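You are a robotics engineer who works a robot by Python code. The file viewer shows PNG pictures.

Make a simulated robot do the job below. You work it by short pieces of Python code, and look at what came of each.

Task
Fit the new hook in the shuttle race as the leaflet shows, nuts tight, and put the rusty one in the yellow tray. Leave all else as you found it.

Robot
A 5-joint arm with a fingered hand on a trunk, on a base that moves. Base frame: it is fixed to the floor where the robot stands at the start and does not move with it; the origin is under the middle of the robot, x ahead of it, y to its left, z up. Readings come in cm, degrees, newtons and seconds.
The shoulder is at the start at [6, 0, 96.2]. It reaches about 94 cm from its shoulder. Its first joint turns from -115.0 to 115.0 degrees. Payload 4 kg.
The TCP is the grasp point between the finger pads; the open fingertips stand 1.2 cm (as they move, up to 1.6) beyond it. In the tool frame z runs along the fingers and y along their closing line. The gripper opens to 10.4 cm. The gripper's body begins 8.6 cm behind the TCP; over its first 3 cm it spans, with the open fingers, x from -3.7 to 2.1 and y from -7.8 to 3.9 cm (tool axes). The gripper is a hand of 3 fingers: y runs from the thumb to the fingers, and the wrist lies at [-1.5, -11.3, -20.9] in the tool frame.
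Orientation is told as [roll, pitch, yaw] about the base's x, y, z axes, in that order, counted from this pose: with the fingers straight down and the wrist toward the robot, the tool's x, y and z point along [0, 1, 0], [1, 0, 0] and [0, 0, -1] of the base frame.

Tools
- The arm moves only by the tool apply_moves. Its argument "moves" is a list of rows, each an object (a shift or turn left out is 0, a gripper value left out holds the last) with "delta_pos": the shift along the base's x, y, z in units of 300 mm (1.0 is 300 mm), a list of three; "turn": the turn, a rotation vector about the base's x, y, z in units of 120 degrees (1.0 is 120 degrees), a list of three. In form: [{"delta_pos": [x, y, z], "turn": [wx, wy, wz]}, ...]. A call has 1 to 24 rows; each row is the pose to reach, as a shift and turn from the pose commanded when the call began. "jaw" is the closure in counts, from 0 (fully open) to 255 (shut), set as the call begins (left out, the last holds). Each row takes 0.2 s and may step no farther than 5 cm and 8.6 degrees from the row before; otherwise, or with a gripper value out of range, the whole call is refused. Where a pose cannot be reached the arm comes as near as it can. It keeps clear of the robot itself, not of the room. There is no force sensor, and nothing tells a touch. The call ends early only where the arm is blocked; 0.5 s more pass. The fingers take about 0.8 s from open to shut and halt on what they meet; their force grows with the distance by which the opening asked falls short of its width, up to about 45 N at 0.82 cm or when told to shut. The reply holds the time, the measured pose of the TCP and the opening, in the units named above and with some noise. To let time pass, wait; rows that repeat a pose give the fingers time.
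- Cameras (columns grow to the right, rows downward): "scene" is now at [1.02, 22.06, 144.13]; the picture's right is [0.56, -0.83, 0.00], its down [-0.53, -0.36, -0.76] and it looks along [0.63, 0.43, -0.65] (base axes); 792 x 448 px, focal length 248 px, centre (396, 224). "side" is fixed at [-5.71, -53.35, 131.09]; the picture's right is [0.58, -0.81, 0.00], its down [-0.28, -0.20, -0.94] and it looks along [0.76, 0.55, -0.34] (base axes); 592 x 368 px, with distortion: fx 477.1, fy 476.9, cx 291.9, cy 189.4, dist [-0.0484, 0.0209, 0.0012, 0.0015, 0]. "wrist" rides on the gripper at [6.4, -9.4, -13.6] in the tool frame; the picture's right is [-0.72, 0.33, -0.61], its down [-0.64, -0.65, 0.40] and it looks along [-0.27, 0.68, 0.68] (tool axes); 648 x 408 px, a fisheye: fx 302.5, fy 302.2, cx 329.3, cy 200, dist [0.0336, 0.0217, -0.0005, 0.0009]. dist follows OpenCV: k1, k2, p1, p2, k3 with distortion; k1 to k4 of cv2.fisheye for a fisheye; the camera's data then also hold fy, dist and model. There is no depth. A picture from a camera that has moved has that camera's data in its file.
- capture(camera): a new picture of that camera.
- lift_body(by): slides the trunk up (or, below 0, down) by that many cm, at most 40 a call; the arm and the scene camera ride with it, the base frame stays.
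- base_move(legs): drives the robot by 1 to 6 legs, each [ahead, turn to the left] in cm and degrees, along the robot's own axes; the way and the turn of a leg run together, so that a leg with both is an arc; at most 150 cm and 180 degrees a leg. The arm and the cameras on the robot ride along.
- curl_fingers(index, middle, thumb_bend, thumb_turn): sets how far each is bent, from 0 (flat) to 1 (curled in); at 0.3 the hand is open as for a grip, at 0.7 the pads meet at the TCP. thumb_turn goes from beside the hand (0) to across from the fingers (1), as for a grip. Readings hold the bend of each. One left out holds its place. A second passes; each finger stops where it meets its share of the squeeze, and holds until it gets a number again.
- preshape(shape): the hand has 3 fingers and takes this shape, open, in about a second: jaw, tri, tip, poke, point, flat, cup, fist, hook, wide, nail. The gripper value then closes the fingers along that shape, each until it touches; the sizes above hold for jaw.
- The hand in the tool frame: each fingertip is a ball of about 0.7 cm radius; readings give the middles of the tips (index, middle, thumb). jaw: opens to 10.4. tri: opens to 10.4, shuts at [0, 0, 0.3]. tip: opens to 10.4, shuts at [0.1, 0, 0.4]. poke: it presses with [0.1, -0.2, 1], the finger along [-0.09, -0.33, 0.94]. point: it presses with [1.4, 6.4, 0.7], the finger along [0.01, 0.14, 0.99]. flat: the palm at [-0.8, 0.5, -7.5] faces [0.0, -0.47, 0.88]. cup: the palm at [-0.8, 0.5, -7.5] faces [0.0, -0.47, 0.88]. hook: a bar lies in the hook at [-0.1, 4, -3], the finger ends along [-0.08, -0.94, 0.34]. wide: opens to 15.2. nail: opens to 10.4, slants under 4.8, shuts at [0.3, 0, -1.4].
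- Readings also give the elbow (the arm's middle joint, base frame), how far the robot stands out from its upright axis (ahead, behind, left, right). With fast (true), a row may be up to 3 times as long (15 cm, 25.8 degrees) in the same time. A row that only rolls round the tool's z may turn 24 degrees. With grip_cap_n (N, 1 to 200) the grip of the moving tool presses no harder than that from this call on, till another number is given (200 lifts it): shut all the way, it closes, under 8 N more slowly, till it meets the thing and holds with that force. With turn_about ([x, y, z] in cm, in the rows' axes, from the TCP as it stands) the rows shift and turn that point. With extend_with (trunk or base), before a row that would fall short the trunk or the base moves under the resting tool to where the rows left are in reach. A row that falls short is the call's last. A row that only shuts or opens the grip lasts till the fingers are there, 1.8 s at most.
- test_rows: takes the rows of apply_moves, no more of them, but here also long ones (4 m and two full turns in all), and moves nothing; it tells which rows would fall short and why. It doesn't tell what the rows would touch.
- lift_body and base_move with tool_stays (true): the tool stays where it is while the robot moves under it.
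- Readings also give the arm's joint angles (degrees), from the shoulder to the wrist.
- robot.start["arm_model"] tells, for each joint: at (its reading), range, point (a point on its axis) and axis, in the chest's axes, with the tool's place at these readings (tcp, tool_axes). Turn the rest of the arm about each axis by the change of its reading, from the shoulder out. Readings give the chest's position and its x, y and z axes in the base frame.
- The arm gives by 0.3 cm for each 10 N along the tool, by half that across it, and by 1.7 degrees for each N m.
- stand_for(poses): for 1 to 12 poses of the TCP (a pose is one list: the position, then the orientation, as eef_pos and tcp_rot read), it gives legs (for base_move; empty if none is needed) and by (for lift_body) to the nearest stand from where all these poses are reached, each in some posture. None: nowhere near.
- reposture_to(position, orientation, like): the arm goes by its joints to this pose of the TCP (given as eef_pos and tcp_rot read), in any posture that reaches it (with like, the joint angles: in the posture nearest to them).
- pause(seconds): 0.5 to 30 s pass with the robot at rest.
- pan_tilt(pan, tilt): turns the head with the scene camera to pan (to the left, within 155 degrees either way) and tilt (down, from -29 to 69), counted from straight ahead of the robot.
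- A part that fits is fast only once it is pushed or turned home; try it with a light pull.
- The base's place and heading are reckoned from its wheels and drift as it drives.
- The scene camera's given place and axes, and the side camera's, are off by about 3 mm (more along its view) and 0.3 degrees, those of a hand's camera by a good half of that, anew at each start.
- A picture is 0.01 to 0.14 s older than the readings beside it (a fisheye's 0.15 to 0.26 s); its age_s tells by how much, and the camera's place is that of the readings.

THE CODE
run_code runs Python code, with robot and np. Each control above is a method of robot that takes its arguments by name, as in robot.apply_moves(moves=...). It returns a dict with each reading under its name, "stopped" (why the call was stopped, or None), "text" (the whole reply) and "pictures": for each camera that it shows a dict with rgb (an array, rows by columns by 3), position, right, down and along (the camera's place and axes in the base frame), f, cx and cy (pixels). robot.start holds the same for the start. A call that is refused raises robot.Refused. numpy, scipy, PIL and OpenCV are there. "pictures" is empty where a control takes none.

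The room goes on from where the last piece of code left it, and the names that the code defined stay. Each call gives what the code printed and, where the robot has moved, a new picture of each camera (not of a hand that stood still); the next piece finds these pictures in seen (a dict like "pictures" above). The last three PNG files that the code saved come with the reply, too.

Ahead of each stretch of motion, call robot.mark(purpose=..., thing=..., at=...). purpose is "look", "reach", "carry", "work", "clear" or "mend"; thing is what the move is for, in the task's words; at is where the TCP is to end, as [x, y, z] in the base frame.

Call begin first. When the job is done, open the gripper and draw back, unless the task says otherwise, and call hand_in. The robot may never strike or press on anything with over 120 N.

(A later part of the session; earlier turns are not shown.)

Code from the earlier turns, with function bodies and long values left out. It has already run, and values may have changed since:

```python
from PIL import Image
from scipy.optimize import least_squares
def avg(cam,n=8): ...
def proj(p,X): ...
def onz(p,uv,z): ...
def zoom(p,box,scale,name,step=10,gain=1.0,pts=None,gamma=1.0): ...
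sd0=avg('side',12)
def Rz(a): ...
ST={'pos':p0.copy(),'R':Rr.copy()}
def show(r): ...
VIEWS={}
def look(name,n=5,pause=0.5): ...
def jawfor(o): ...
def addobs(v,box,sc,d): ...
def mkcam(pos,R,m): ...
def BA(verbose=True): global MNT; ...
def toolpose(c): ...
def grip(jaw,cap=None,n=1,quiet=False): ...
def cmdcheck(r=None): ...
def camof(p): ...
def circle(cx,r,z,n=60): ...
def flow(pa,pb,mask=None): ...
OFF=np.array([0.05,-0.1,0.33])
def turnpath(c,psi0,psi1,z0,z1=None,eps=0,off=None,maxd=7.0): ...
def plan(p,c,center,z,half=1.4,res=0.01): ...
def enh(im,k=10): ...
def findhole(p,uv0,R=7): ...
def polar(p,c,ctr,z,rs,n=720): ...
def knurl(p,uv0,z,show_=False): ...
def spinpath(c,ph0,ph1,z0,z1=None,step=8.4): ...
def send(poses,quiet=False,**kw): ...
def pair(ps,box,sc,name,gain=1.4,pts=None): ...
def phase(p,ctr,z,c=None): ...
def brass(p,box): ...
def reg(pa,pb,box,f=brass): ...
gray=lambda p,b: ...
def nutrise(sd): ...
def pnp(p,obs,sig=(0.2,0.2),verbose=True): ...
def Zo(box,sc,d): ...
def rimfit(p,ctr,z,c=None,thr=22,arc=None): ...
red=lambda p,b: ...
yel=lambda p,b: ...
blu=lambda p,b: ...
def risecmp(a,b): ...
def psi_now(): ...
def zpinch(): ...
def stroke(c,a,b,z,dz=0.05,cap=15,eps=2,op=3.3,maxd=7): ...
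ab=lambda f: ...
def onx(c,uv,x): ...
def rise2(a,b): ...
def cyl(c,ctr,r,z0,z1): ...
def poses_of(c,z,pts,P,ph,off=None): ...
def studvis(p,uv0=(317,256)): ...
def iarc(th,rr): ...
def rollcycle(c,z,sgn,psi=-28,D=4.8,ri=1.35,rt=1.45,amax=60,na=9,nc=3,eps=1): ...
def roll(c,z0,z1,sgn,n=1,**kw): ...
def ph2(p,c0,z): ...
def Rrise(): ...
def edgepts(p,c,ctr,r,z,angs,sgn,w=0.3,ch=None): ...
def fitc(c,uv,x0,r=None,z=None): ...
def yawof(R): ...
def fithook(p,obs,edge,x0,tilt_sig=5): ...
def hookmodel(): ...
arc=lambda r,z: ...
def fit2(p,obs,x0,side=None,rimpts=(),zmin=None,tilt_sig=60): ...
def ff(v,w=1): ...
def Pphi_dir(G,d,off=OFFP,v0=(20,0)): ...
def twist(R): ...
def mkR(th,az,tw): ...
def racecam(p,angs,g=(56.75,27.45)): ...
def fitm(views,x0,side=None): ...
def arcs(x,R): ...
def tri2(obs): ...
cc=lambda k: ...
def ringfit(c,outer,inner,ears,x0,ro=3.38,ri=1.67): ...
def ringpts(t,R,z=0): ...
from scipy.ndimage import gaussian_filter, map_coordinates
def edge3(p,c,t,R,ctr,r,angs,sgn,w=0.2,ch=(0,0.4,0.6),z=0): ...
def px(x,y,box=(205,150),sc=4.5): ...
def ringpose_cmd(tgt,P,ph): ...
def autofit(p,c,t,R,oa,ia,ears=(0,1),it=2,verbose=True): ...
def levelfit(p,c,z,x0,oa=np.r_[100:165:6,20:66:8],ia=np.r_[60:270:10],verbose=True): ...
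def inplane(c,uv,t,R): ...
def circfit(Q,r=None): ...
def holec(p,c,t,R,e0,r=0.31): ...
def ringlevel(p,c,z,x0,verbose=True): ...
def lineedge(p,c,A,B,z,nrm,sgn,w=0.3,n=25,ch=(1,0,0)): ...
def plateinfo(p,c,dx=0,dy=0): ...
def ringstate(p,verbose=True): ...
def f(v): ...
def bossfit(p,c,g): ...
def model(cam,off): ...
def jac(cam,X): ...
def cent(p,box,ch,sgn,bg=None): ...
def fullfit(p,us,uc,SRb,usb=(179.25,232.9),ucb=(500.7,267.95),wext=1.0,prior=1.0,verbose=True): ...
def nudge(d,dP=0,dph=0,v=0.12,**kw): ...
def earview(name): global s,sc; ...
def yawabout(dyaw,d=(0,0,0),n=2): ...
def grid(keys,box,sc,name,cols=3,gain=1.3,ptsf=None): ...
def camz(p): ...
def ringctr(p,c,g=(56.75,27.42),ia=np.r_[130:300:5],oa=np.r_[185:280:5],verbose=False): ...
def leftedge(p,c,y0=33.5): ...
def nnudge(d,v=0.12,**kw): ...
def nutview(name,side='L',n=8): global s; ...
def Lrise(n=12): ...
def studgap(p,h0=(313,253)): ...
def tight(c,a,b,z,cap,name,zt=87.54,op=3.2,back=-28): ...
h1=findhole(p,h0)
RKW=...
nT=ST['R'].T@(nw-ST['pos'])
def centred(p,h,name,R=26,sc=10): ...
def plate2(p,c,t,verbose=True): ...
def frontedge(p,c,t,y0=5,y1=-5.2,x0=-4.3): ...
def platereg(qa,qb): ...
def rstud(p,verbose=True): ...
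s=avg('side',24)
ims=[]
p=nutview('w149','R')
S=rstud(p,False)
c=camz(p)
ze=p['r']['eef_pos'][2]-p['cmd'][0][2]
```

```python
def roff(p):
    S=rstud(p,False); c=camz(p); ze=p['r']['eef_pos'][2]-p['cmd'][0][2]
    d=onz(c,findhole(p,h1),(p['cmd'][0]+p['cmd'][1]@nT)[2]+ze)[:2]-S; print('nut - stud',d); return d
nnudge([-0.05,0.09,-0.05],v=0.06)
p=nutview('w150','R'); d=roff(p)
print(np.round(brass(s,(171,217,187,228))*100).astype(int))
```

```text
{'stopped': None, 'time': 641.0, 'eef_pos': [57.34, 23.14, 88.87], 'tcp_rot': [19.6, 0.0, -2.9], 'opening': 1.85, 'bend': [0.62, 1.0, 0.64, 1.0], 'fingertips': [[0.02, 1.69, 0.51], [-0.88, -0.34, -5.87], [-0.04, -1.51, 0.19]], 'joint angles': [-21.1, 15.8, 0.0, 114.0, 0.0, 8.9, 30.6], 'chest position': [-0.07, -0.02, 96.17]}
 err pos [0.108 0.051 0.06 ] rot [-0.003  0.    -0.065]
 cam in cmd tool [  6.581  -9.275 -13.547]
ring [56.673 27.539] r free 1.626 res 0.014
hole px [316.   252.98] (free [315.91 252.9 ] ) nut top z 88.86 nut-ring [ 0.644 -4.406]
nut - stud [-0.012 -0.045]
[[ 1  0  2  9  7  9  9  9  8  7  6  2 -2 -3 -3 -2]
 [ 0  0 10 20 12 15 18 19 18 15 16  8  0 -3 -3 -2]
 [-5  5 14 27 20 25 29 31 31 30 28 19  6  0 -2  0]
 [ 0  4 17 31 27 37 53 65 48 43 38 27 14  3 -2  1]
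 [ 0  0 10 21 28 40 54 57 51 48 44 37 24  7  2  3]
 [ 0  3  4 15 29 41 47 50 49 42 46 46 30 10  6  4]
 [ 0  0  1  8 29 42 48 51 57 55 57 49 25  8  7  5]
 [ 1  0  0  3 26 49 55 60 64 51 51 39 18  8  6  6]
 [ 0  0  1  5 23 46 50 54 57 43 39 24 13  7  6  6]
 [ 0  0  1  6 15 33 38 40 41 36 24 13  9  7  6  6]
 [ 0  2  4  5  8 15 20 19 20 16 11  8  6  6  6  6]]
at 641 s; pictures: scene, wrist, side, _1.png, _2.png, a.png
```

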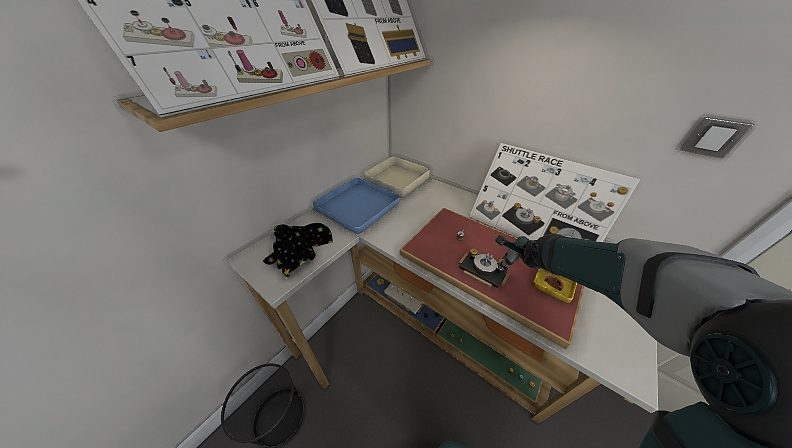

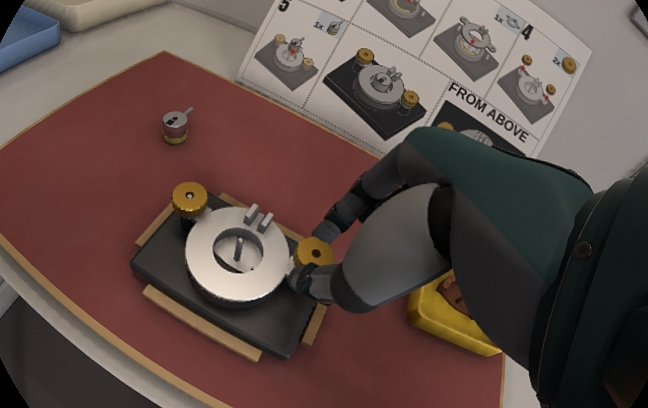

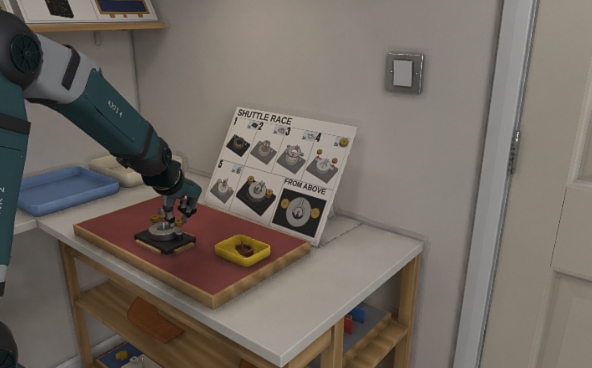

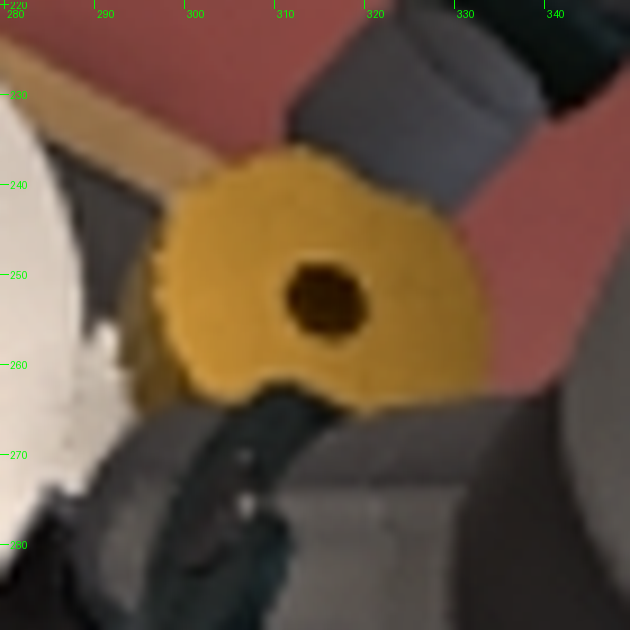

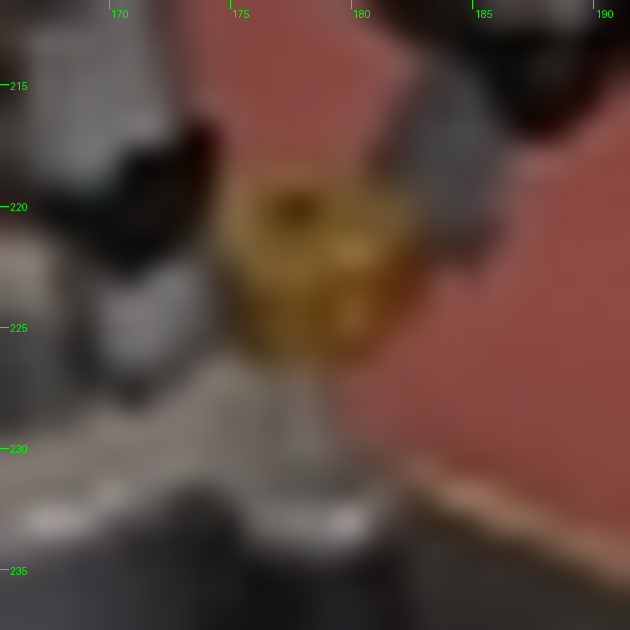

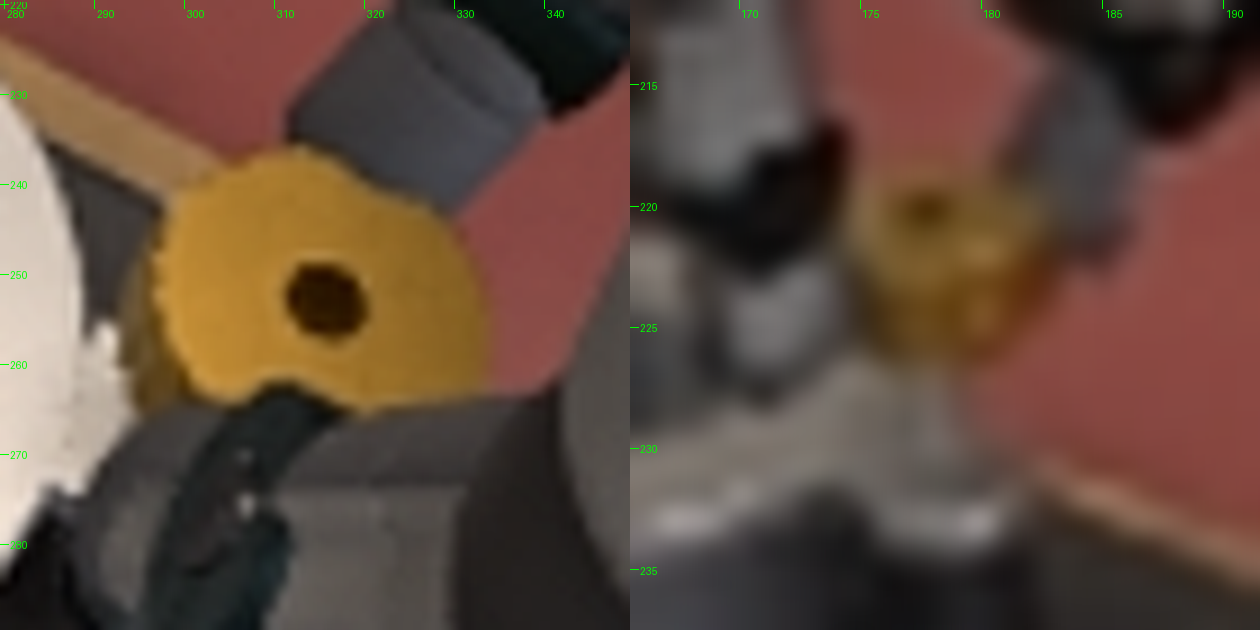

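```python
nnudge([0.0,0.01,-0.42],v=0.1)
p=nutview('w151','R'); d=roff(p)
```

```text
{'stopped': None, 'time': 642.7, 'eef_pos': [57.39, 23.16, 88.28], 'tcp_rot': [19.6, 0.0, -2.9], 'opening': 1.85, 'bend': [0.62, 1.0, 0.64, 1.0], 'fingertips': [[0.02, 1.69, 0.51], [-0.88, -0.34, -5.87], [-0.04, -1.51, 0.19]], 'joint angles': [-21.1, 16.2, 0.0, 114.4, 0.0, 8.1, 30.6], 'chest position': [-0.06, -0.02, 96.17]}
 err pos [ 0.158  0.061 -0.11 ] rot [-0.003  0.    -0.075]
 cam in cmd tool [  6.575  -9.205 -13.486]
ring [56.707 27.554] r free 1.619 res 0.013
hole px [316.01 252.96] (free [315.91 252.9 ] ) nut top z 88.27 nut-ring [ 0.612 -4.411]
nut - stud [-0.043 -0.004]
at 643 s; pictures: scene, wrist, side, _1.png, _2.png, a.png
```

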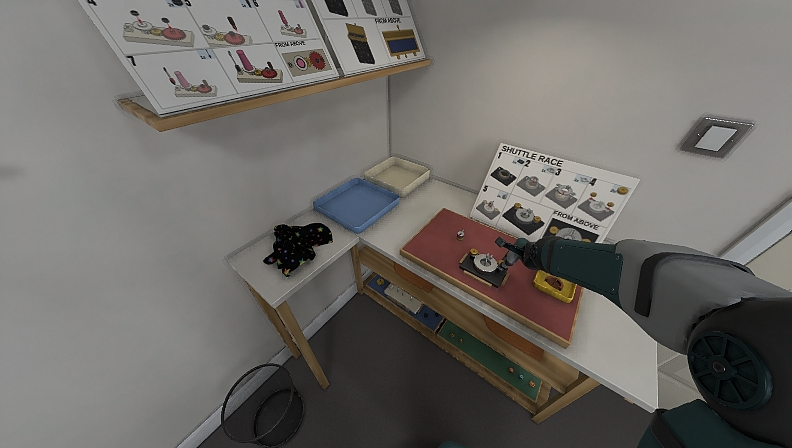

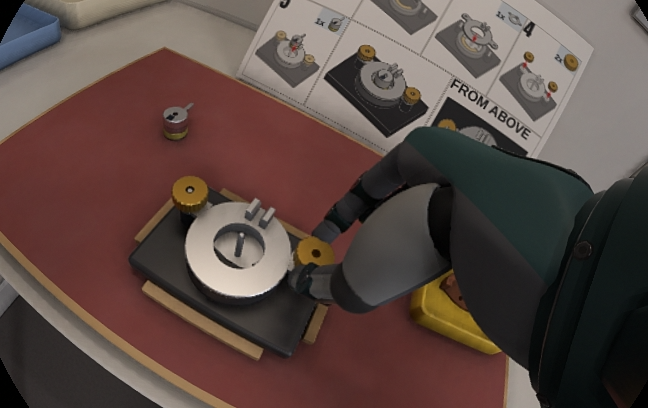

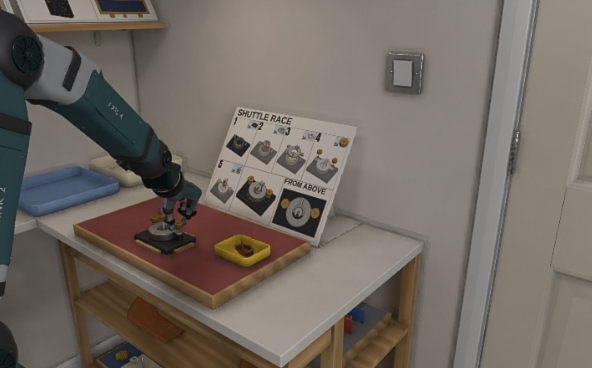

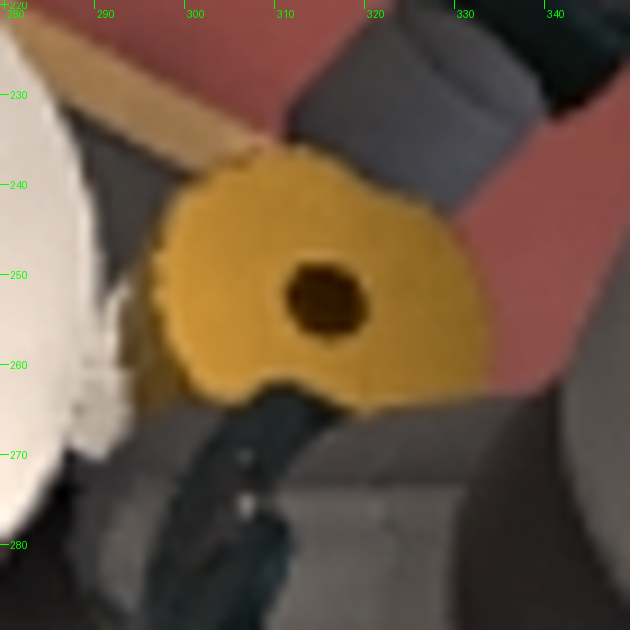

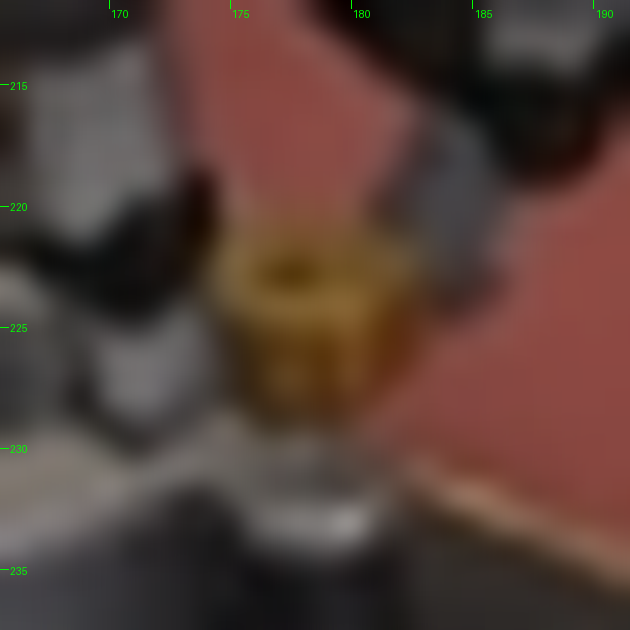

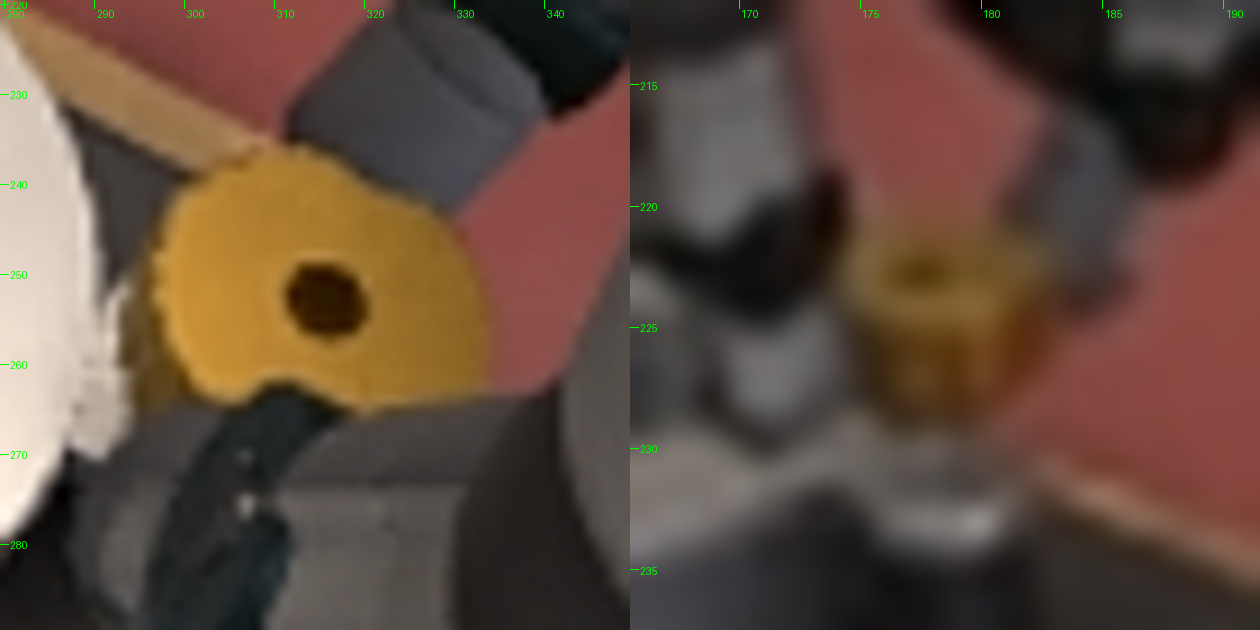

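```python
nnudge([0.02,0.0,-0.48],v=0.13)
p=look('w152',6,0); print(studgap(p,h1))
cR=(ST['pos']+ST['R']@nT)*[1,1,0]; zp=zpinch(); cRp=(ST['pos']+ST['R']@OFF)*[1,1,0]; print(cR,cRp,zp)
assert studgap(p,h1)[1]>30
robot.mark(purpose='work',thing='right nut',at=[57.5,23.0,87.6])
r=send(turnpath(cRp,-24,-35,zp,zp-0.03,eps=0,maxd=4),quiet=True)
cur=(ST['pos'].copy(),ST['R'].copy())
cR=np.array([57.36,23.14,0])
r=send([cur,cur]+turnpath(cR,-35,-24,zp-0.03,87.38,eps=0,maxd=5),jaw=jawfor(3.15),grip_cap_n=30,quiet=True)
p=look('w153',8,0.5); print(studgap(p), ph2(p,cR,87.88)); sd=Rrise()
for k in('w57','w60','w61','w62','w65','w68'): print(k,studgap(VIEWS[k]),VIEWS[k]['cmd'][0]+VIEWS[k]['cmd'][1]@OFF)
grid(['w68','w152','w153'],(280,220,350,290),7,'a.png',cols=3)
```

```text
{'stopped': None, 'time': 644.0, 'eef_pos': [57.41, 23.24, 87.91], 'tcp_rot': [19.6, -0.1, -2.8], 'opening': 1.85, 'bend': [0.62, 1.0, 0.64, 1.0], 'fingertips': [[0.02, 1.69, 0.51], [-0.88, -0.34, -5.87], [-0.04, -1.51, 0.19]], 'joint angles': [-21.1, 16.8, 0.0, 114.5, 0.0, 7.3, 30.6], 'chest position': [-0.07, -0.02, 96.17]}
 err pos [0.158 0.141 0.   ] rot [-0.008 -0.1    0.033]
 cam in cmd tool [  6.547  -9.145 -13.432]
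(array([315.93, 253.18]), 124, array([-1.87,  2.25]))
[57.34 23.15  0.  ] [57.16  23.262  0.   ] 87.61590179290735
{'stopped': None, 'time': 648.0, 'eef_pos': [57.58, 23.09, 87.7], 'tcp_rot': [19.5, 0.1, -3.0], 'opening': 3.23, 'bend': [0.57, 0.93, 0.58, 1.0], 'fingertips': [[0.01, 2.3, 0.44], [-0.95, -0.33, -4.68], [0.04, -2.45, 0.33]], 'joint angles': [-21.0, 17.2, 0.0, 114.1, 0.0, 7.6, 30.7], 'chest position': [-0.07, -0.02, 96.17]}
 err pos [0.128 0.113 0.026] rot [-0.098  0.105  0.021]
 cam in cmd tool [  6.6    -9.162 -13.578]
(array([313.84, 254.7 ]), 90, array([-1.91,  2.12])) (array([57.232, 23.126, 87.88 ]), (np.float64(5.4), 983, 299, np.float64(1.0)))
R [-0.485 -1.443] plate [-0.089  0.09 ] rise cm 0.365
w57 (array([315.78, 255.18]), 469, array([-0.8 ,  0.72])) [57.45 23.08 87.25]
w60 (array([313.  , 255.43]), 469, array([-0.8 ,  0.58])) [57.46 22.95 87.22]
w61 (array([312.5 , 253.97]), 644, array([-0.81,  1.04])) [57.43 23.02 87.26]
w62 (array([313.32, 255.48]), 144, array([-1.42,  1.47])) [57.43 23.05 87.42]
w65 (array([315.66, 251.46]), 75, array([-1.82,  2.52])) [57.4  23.04 87.33]
w68 (array([315.57, 252.47]), 83, array([-1.54,  2.66])) [57.42 23.03 87.38]
at 648 s; pictures: scene, wrist, side, _t.png, a.png
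```

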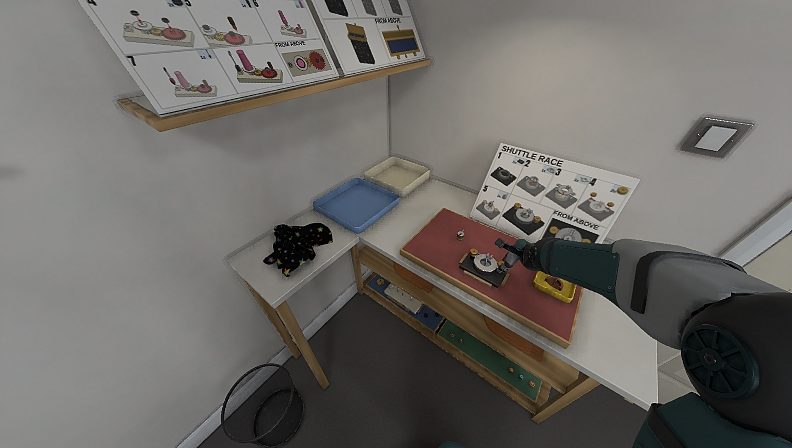

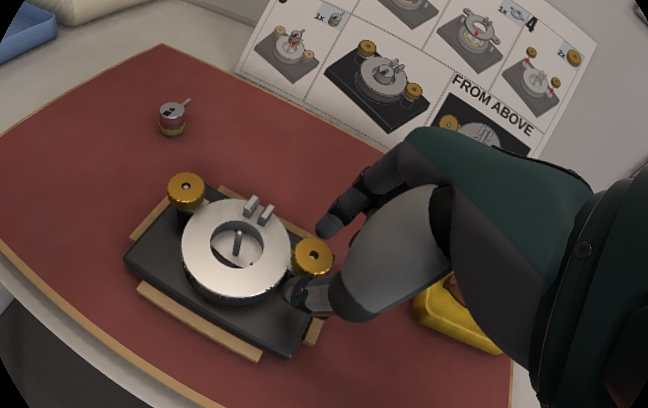

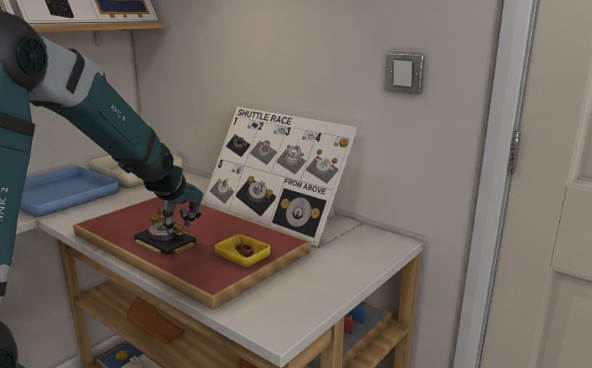

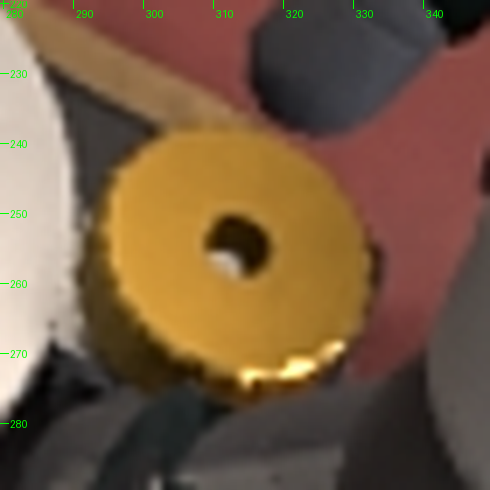

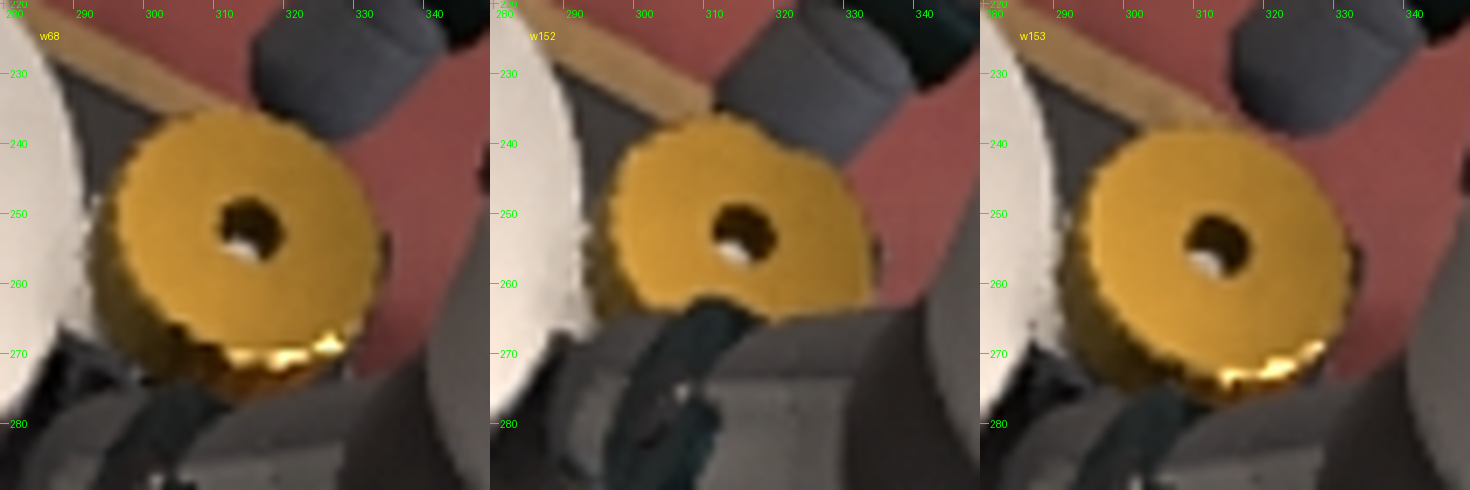

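```python
KWR=dict(psi=-24,D=4.8,ri=1.27,rt=1.37,amax=60,eps=0)
cR=np.array([57.29,23.12,0])
r=roll(cR,87.35,87.28,-1,3,**KWR)
p=look('w154',8,0.5); print(studgap(p), ph2(p,cR,87.75)); sd=Rrise()
grid(['w153','w154'],(280,220,350,290),9,'a.png',cols=2)
```

```text
{'stopped': None, 'time': 665.6, 'eef_pos': [57.58, 22.91, 87.49], 'tcp_rot': [19.6, -0.1, -3.0], 'opening': 2.95, 'bend': [0.57, 0.93, 0.58, 1.0], 'fingertips': [[-0.02, 2.17, 0.42], [-0.95, -0.33, -4.68], [-0.15, -2.4, 0.32]], 'joint angles': [-20.9, 17.0, 0.0, 114.6, 0.0, 7.1, 30.6], 'chest position': [-0.07, -0.02, 96.17]}
 err pos [ 0.198 -0.047 -0.084] rot [-0.008 -0.1    0.015]
 cam in cmd tool [  6.456  -9.395 -13.566]
(array([314.19, 250.08]), 181, array([-1.45,  1.77])) (array([57.476, 23.181, 87.75 ]), (np.float64(5.6), 845, 409, np.float64(1.0)))
R [-0.292 -1.155] plate [0.064 0.017] rise cm 0.279
at 666 s; pictures: scene, wrist, side, _t.png, a.png
```

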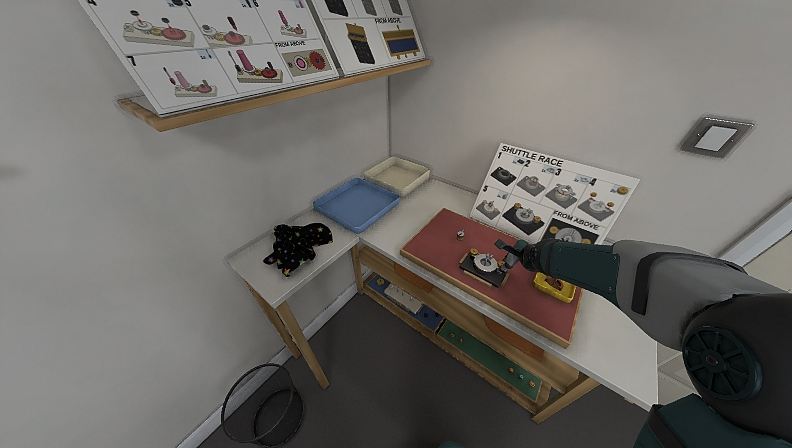

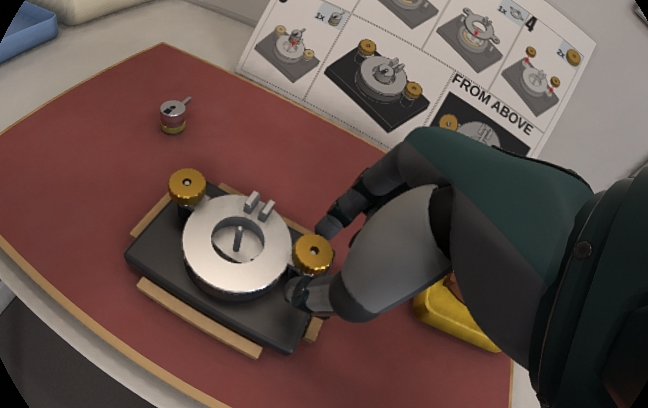

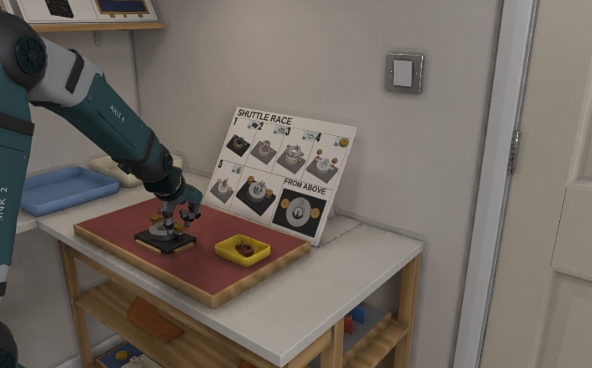

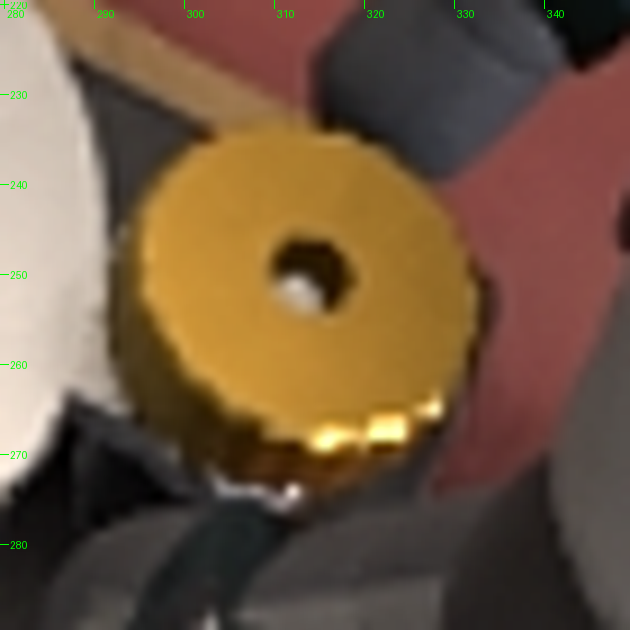

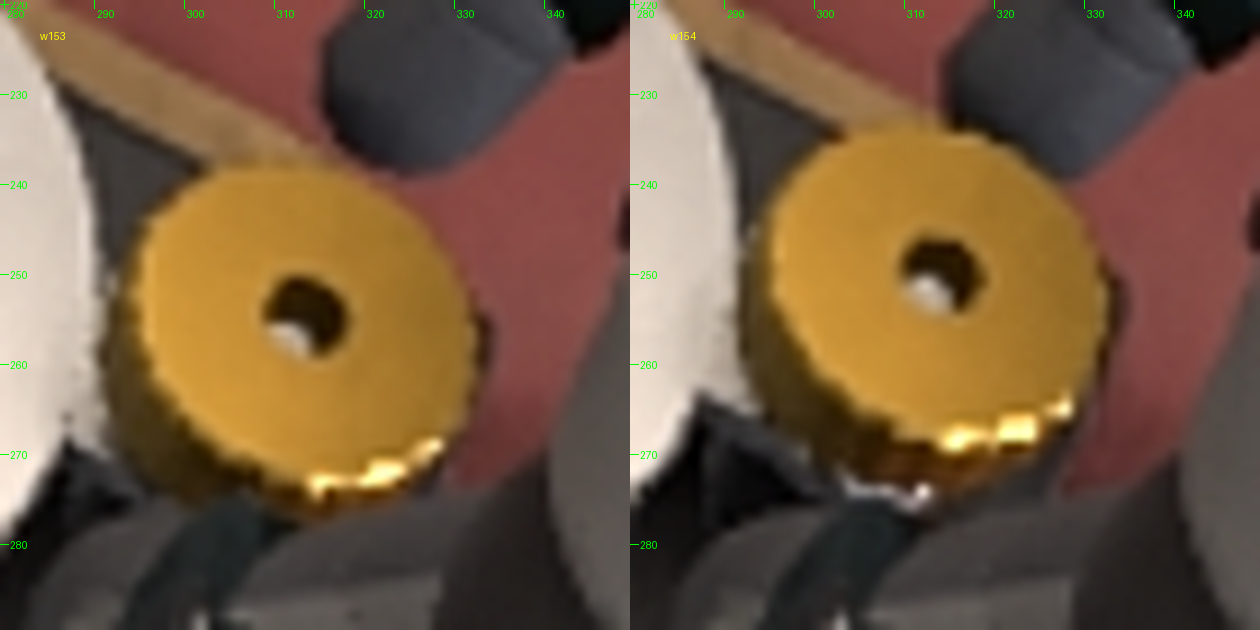

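```python
cR=np.array([57.39,23.15,0])
r=roll(cR,87.28,87.2,-1,5,**KWR)
p=look('w155',8,0.5); print(studgap(p), ph2(p,cR,87.62)); sd=Rrise()
grid(['w57','w155'],(280,220,350,290),9,'a.png',cols=2)
```

```text
{'stopped': None, 'time': 693.6, 'eef_pos': [57.57, 23.2, 87.54], 'tcp_rot': [19.7, -0.1, -3.0], 'opening': 3.12, 'bend': [0.57, 0.93, 0.59, 1.0], 'fingertips': [[-0.07, 2.33, 0.43], [-0.95, -0.33, -4.68], [-0.07, -2.4, 0.31]], 'joint angles': [-21.1, 17.4, 0.0, 114.3, 0.0, 7.0, 30.7], 'chest position': [-0.07, -0.02, 96.17]}
 err pos [0.088 0.213 0.046] rot [ 0.092 -0.105  0.023]
 cam in cmd tool [  6.638  -9.284 -13.554]
(array([317.83, 254.33]), 192, array([-1.14,  1.21])) (array([57.449, 22.921, 87.62 ]), (np.float64(2.3), 737, 409, np.float64(1.0)))
R [ 0.262 -0.44 ] plate [0.204 0.059] rise cm 0.119
at 694 s; pictures: scene, wrist, side, _t.png, a.png
```

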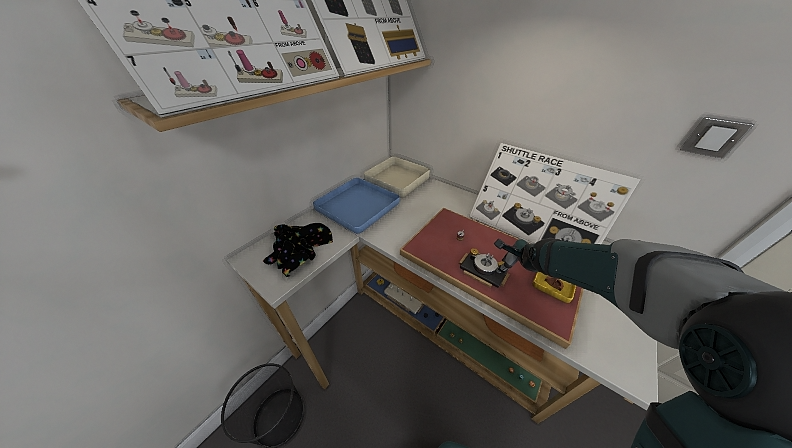

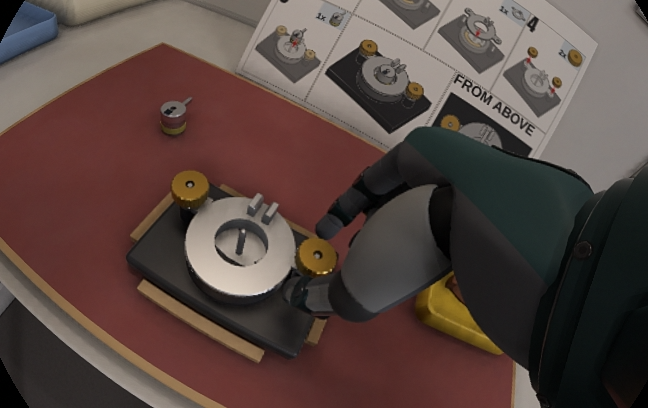

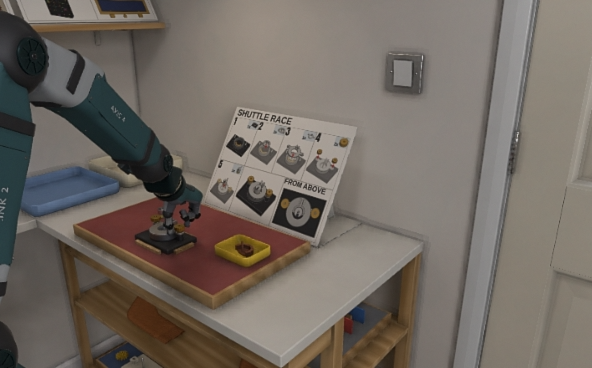

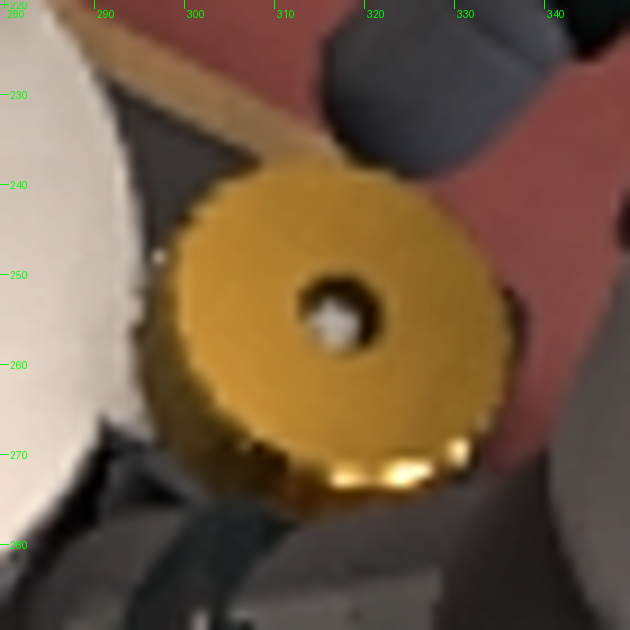

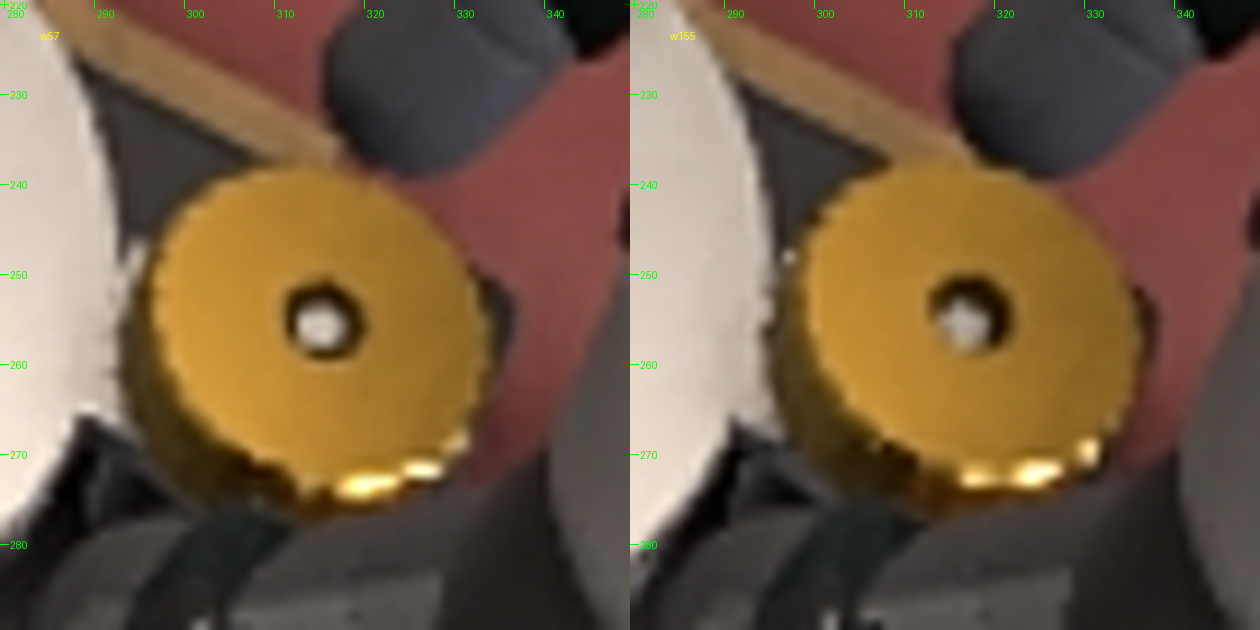

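```python
cR=np.array([57.42,23.04,0])
r=roll(cR,87.2,87.18,-1,3,**KWR)
p=look('w156',10,0.5); print(studgap(p), ph2(p,cR,87.55)); sd=Rrise()
grid(['w57','w156'],(280,220,350,290),9,'a.png',cols=2)
```

```text
{'stopped': None, 'time': 710.9, 'eef_pos': [57.55, 23.0, 87.39], 'tcp_rot': [19.5, 0.1, -3.0], 'opening': 3.34, 'bend': [0.57, 0.93, 0.57, 1.0], 'fingertips': [[-0.07, 2.33, 0.43], [-0.95, -0.33, -4.68], [0.08, -2.4, 0.27]], 'joint angles': [-21.0, 17.4, 0.0, 114.4, 0.0, 7.1, 30.6], 'chest position': [-0.07, -0.02, 96.17]}
 err pos [ 0.039  0.123 -0.084] rot [-0.097  0.105  0.138]
 cam in cmd tool [  6.544  -9.274 -13.524]
(array([314.35, 251.61]), 520, array([-0.84,  0.46])) (array([57.58 , 23.049, 87.55 ]), (np.float64(6.2), 825, 372, np.float64(1.0)))
R [-0.166 -0.347] plate [0.09  0.005] rise cm 0.084
at 711 s; pictures: scene, wrist, side, _t.png, a.png
```

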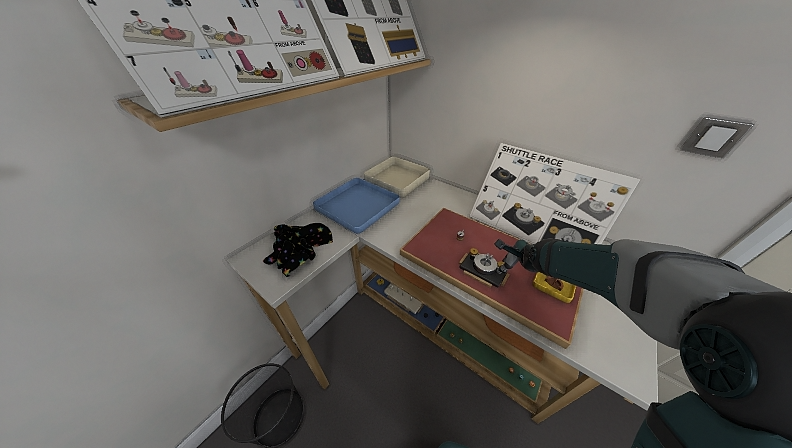

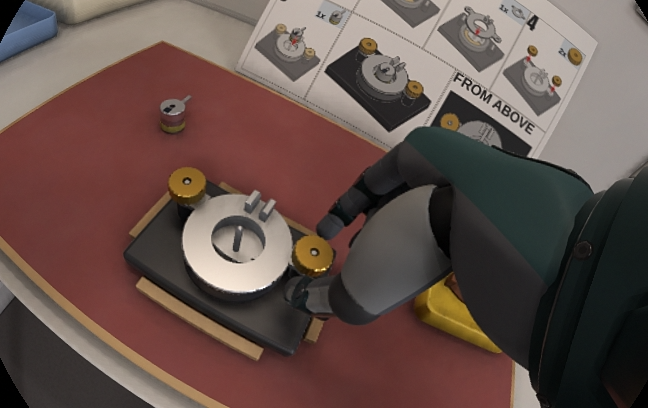

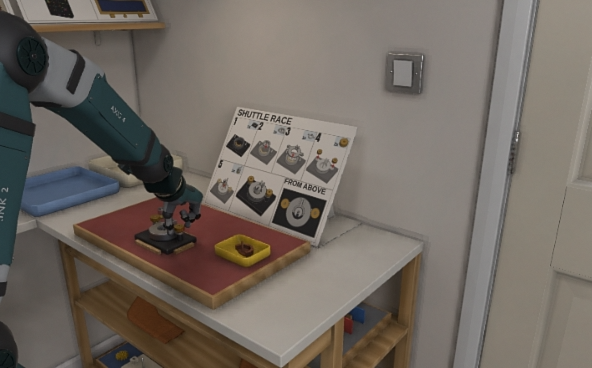

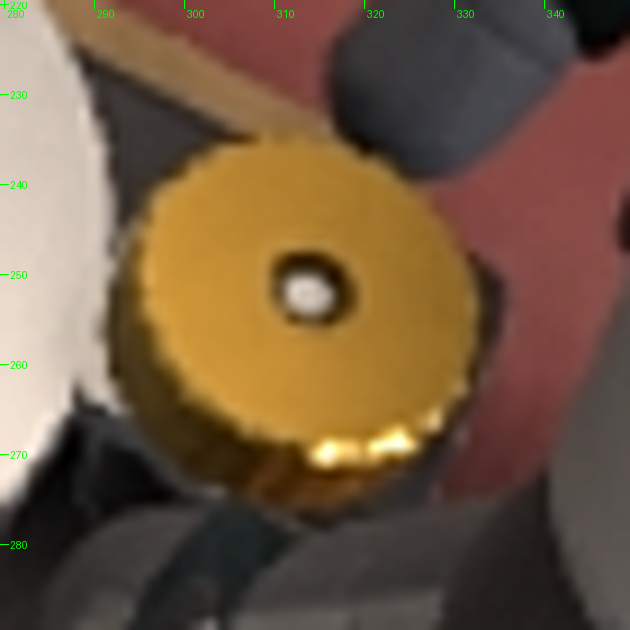

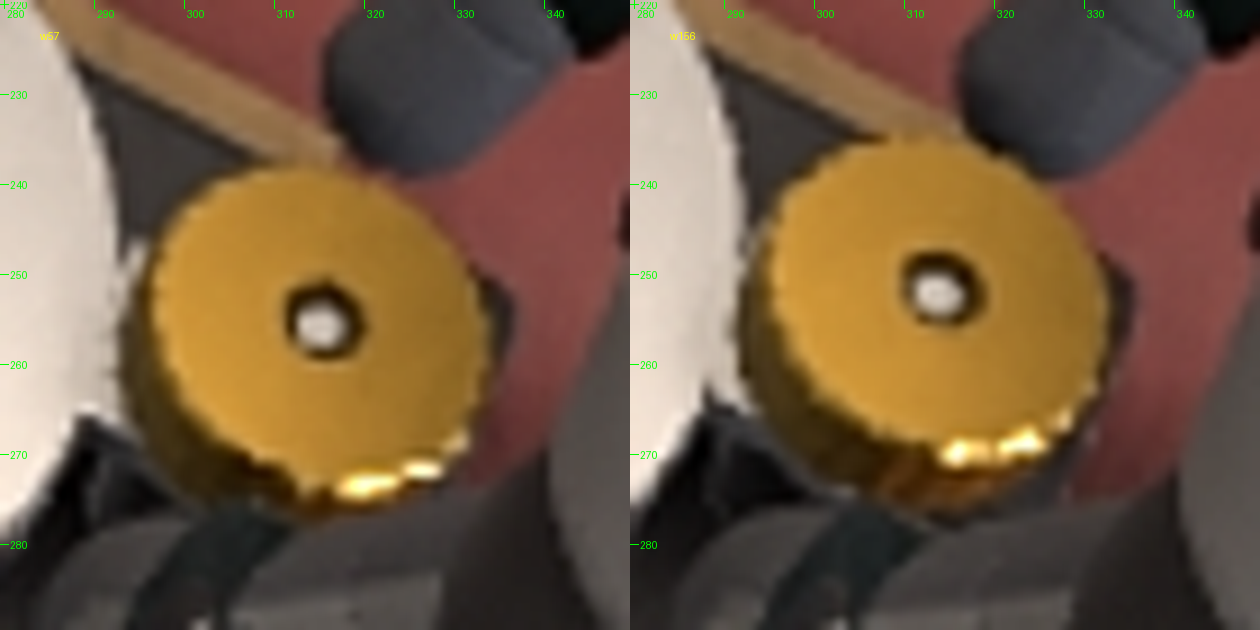

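```python
cR=np.array([57.52,23.03,0])
p=tight(cR,-9,-35,87.07,32,'w157')
grid(['w156','w157c','w157'],(280,220,350,290),7,'a.png',cols=3)
```

```text
opening 1.88 1.78 tips [0.05, 1.39, 0.33] [-0.19, -1.64, 0.22]
{'stopped': None, 'time': 715.7, 'eef_pos': [57.64, 22.87, 87.2], 'tcp_rot': [31.0, 1.0, -14.6], 'opening': 1.78, 'bend': [0.65, 1.0, 0.62, 1.0], 'fingertips': [[0.05, 1.39, 0.33], [-0.85, -0.11, -5.88], [-0.19, -1.64, 0.22]], 'joint angles': [-20.3, 16.4, 0.0, 119.9, 0.0, -2.3, 45.7], 'chest position': [-0.08, -0.07, 96.17]}
 err pos [ 0.073  0.073 -0.125] rot [-0.134  0.035  0.131]
 cam in cmd tool [  6.507  -9.397 -13.528]
gripped (array([57.571, 23.214, 87.54 ]), (np.float64(5.0), 1084, 306, np.float64(0.94)))
{'stopped': None, 'time': 716.9, 'eef_pos': [57.74, 23.14, 87.37], 'tcp_rot': [31.2, 1.0, -14.8], 'opening': 3.12, 'bend': [0.57, 0.94, 0.58, 1.0], 'fingertips': [[0.02, 2.26, 0.42], [-0.89, -0.3, -4.95], [0.0, -2.36, 0.29]], 'joint angles': [-20.3, 16.5, 0.0, 119.8, 0.0, -2.4, 45.9], 'chest position': [-0.07, -0.02, 96.17]}
 err pos [0.173 0.343 0.045] rot [ 0.06  -0.016 -0.072]
 cam in cmd tool [  6.568  -9.276 -13.528]
open (array([57.466, 23.068, 87.54 ]), (np.float64(4.0), 1181, 393, np.float64(1.0))) (array([311.83, 253.17]), 967, array([-0.32,  0.75]))
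at 717 s; pictures: scene, wrist, side, _t.png, a.png
```

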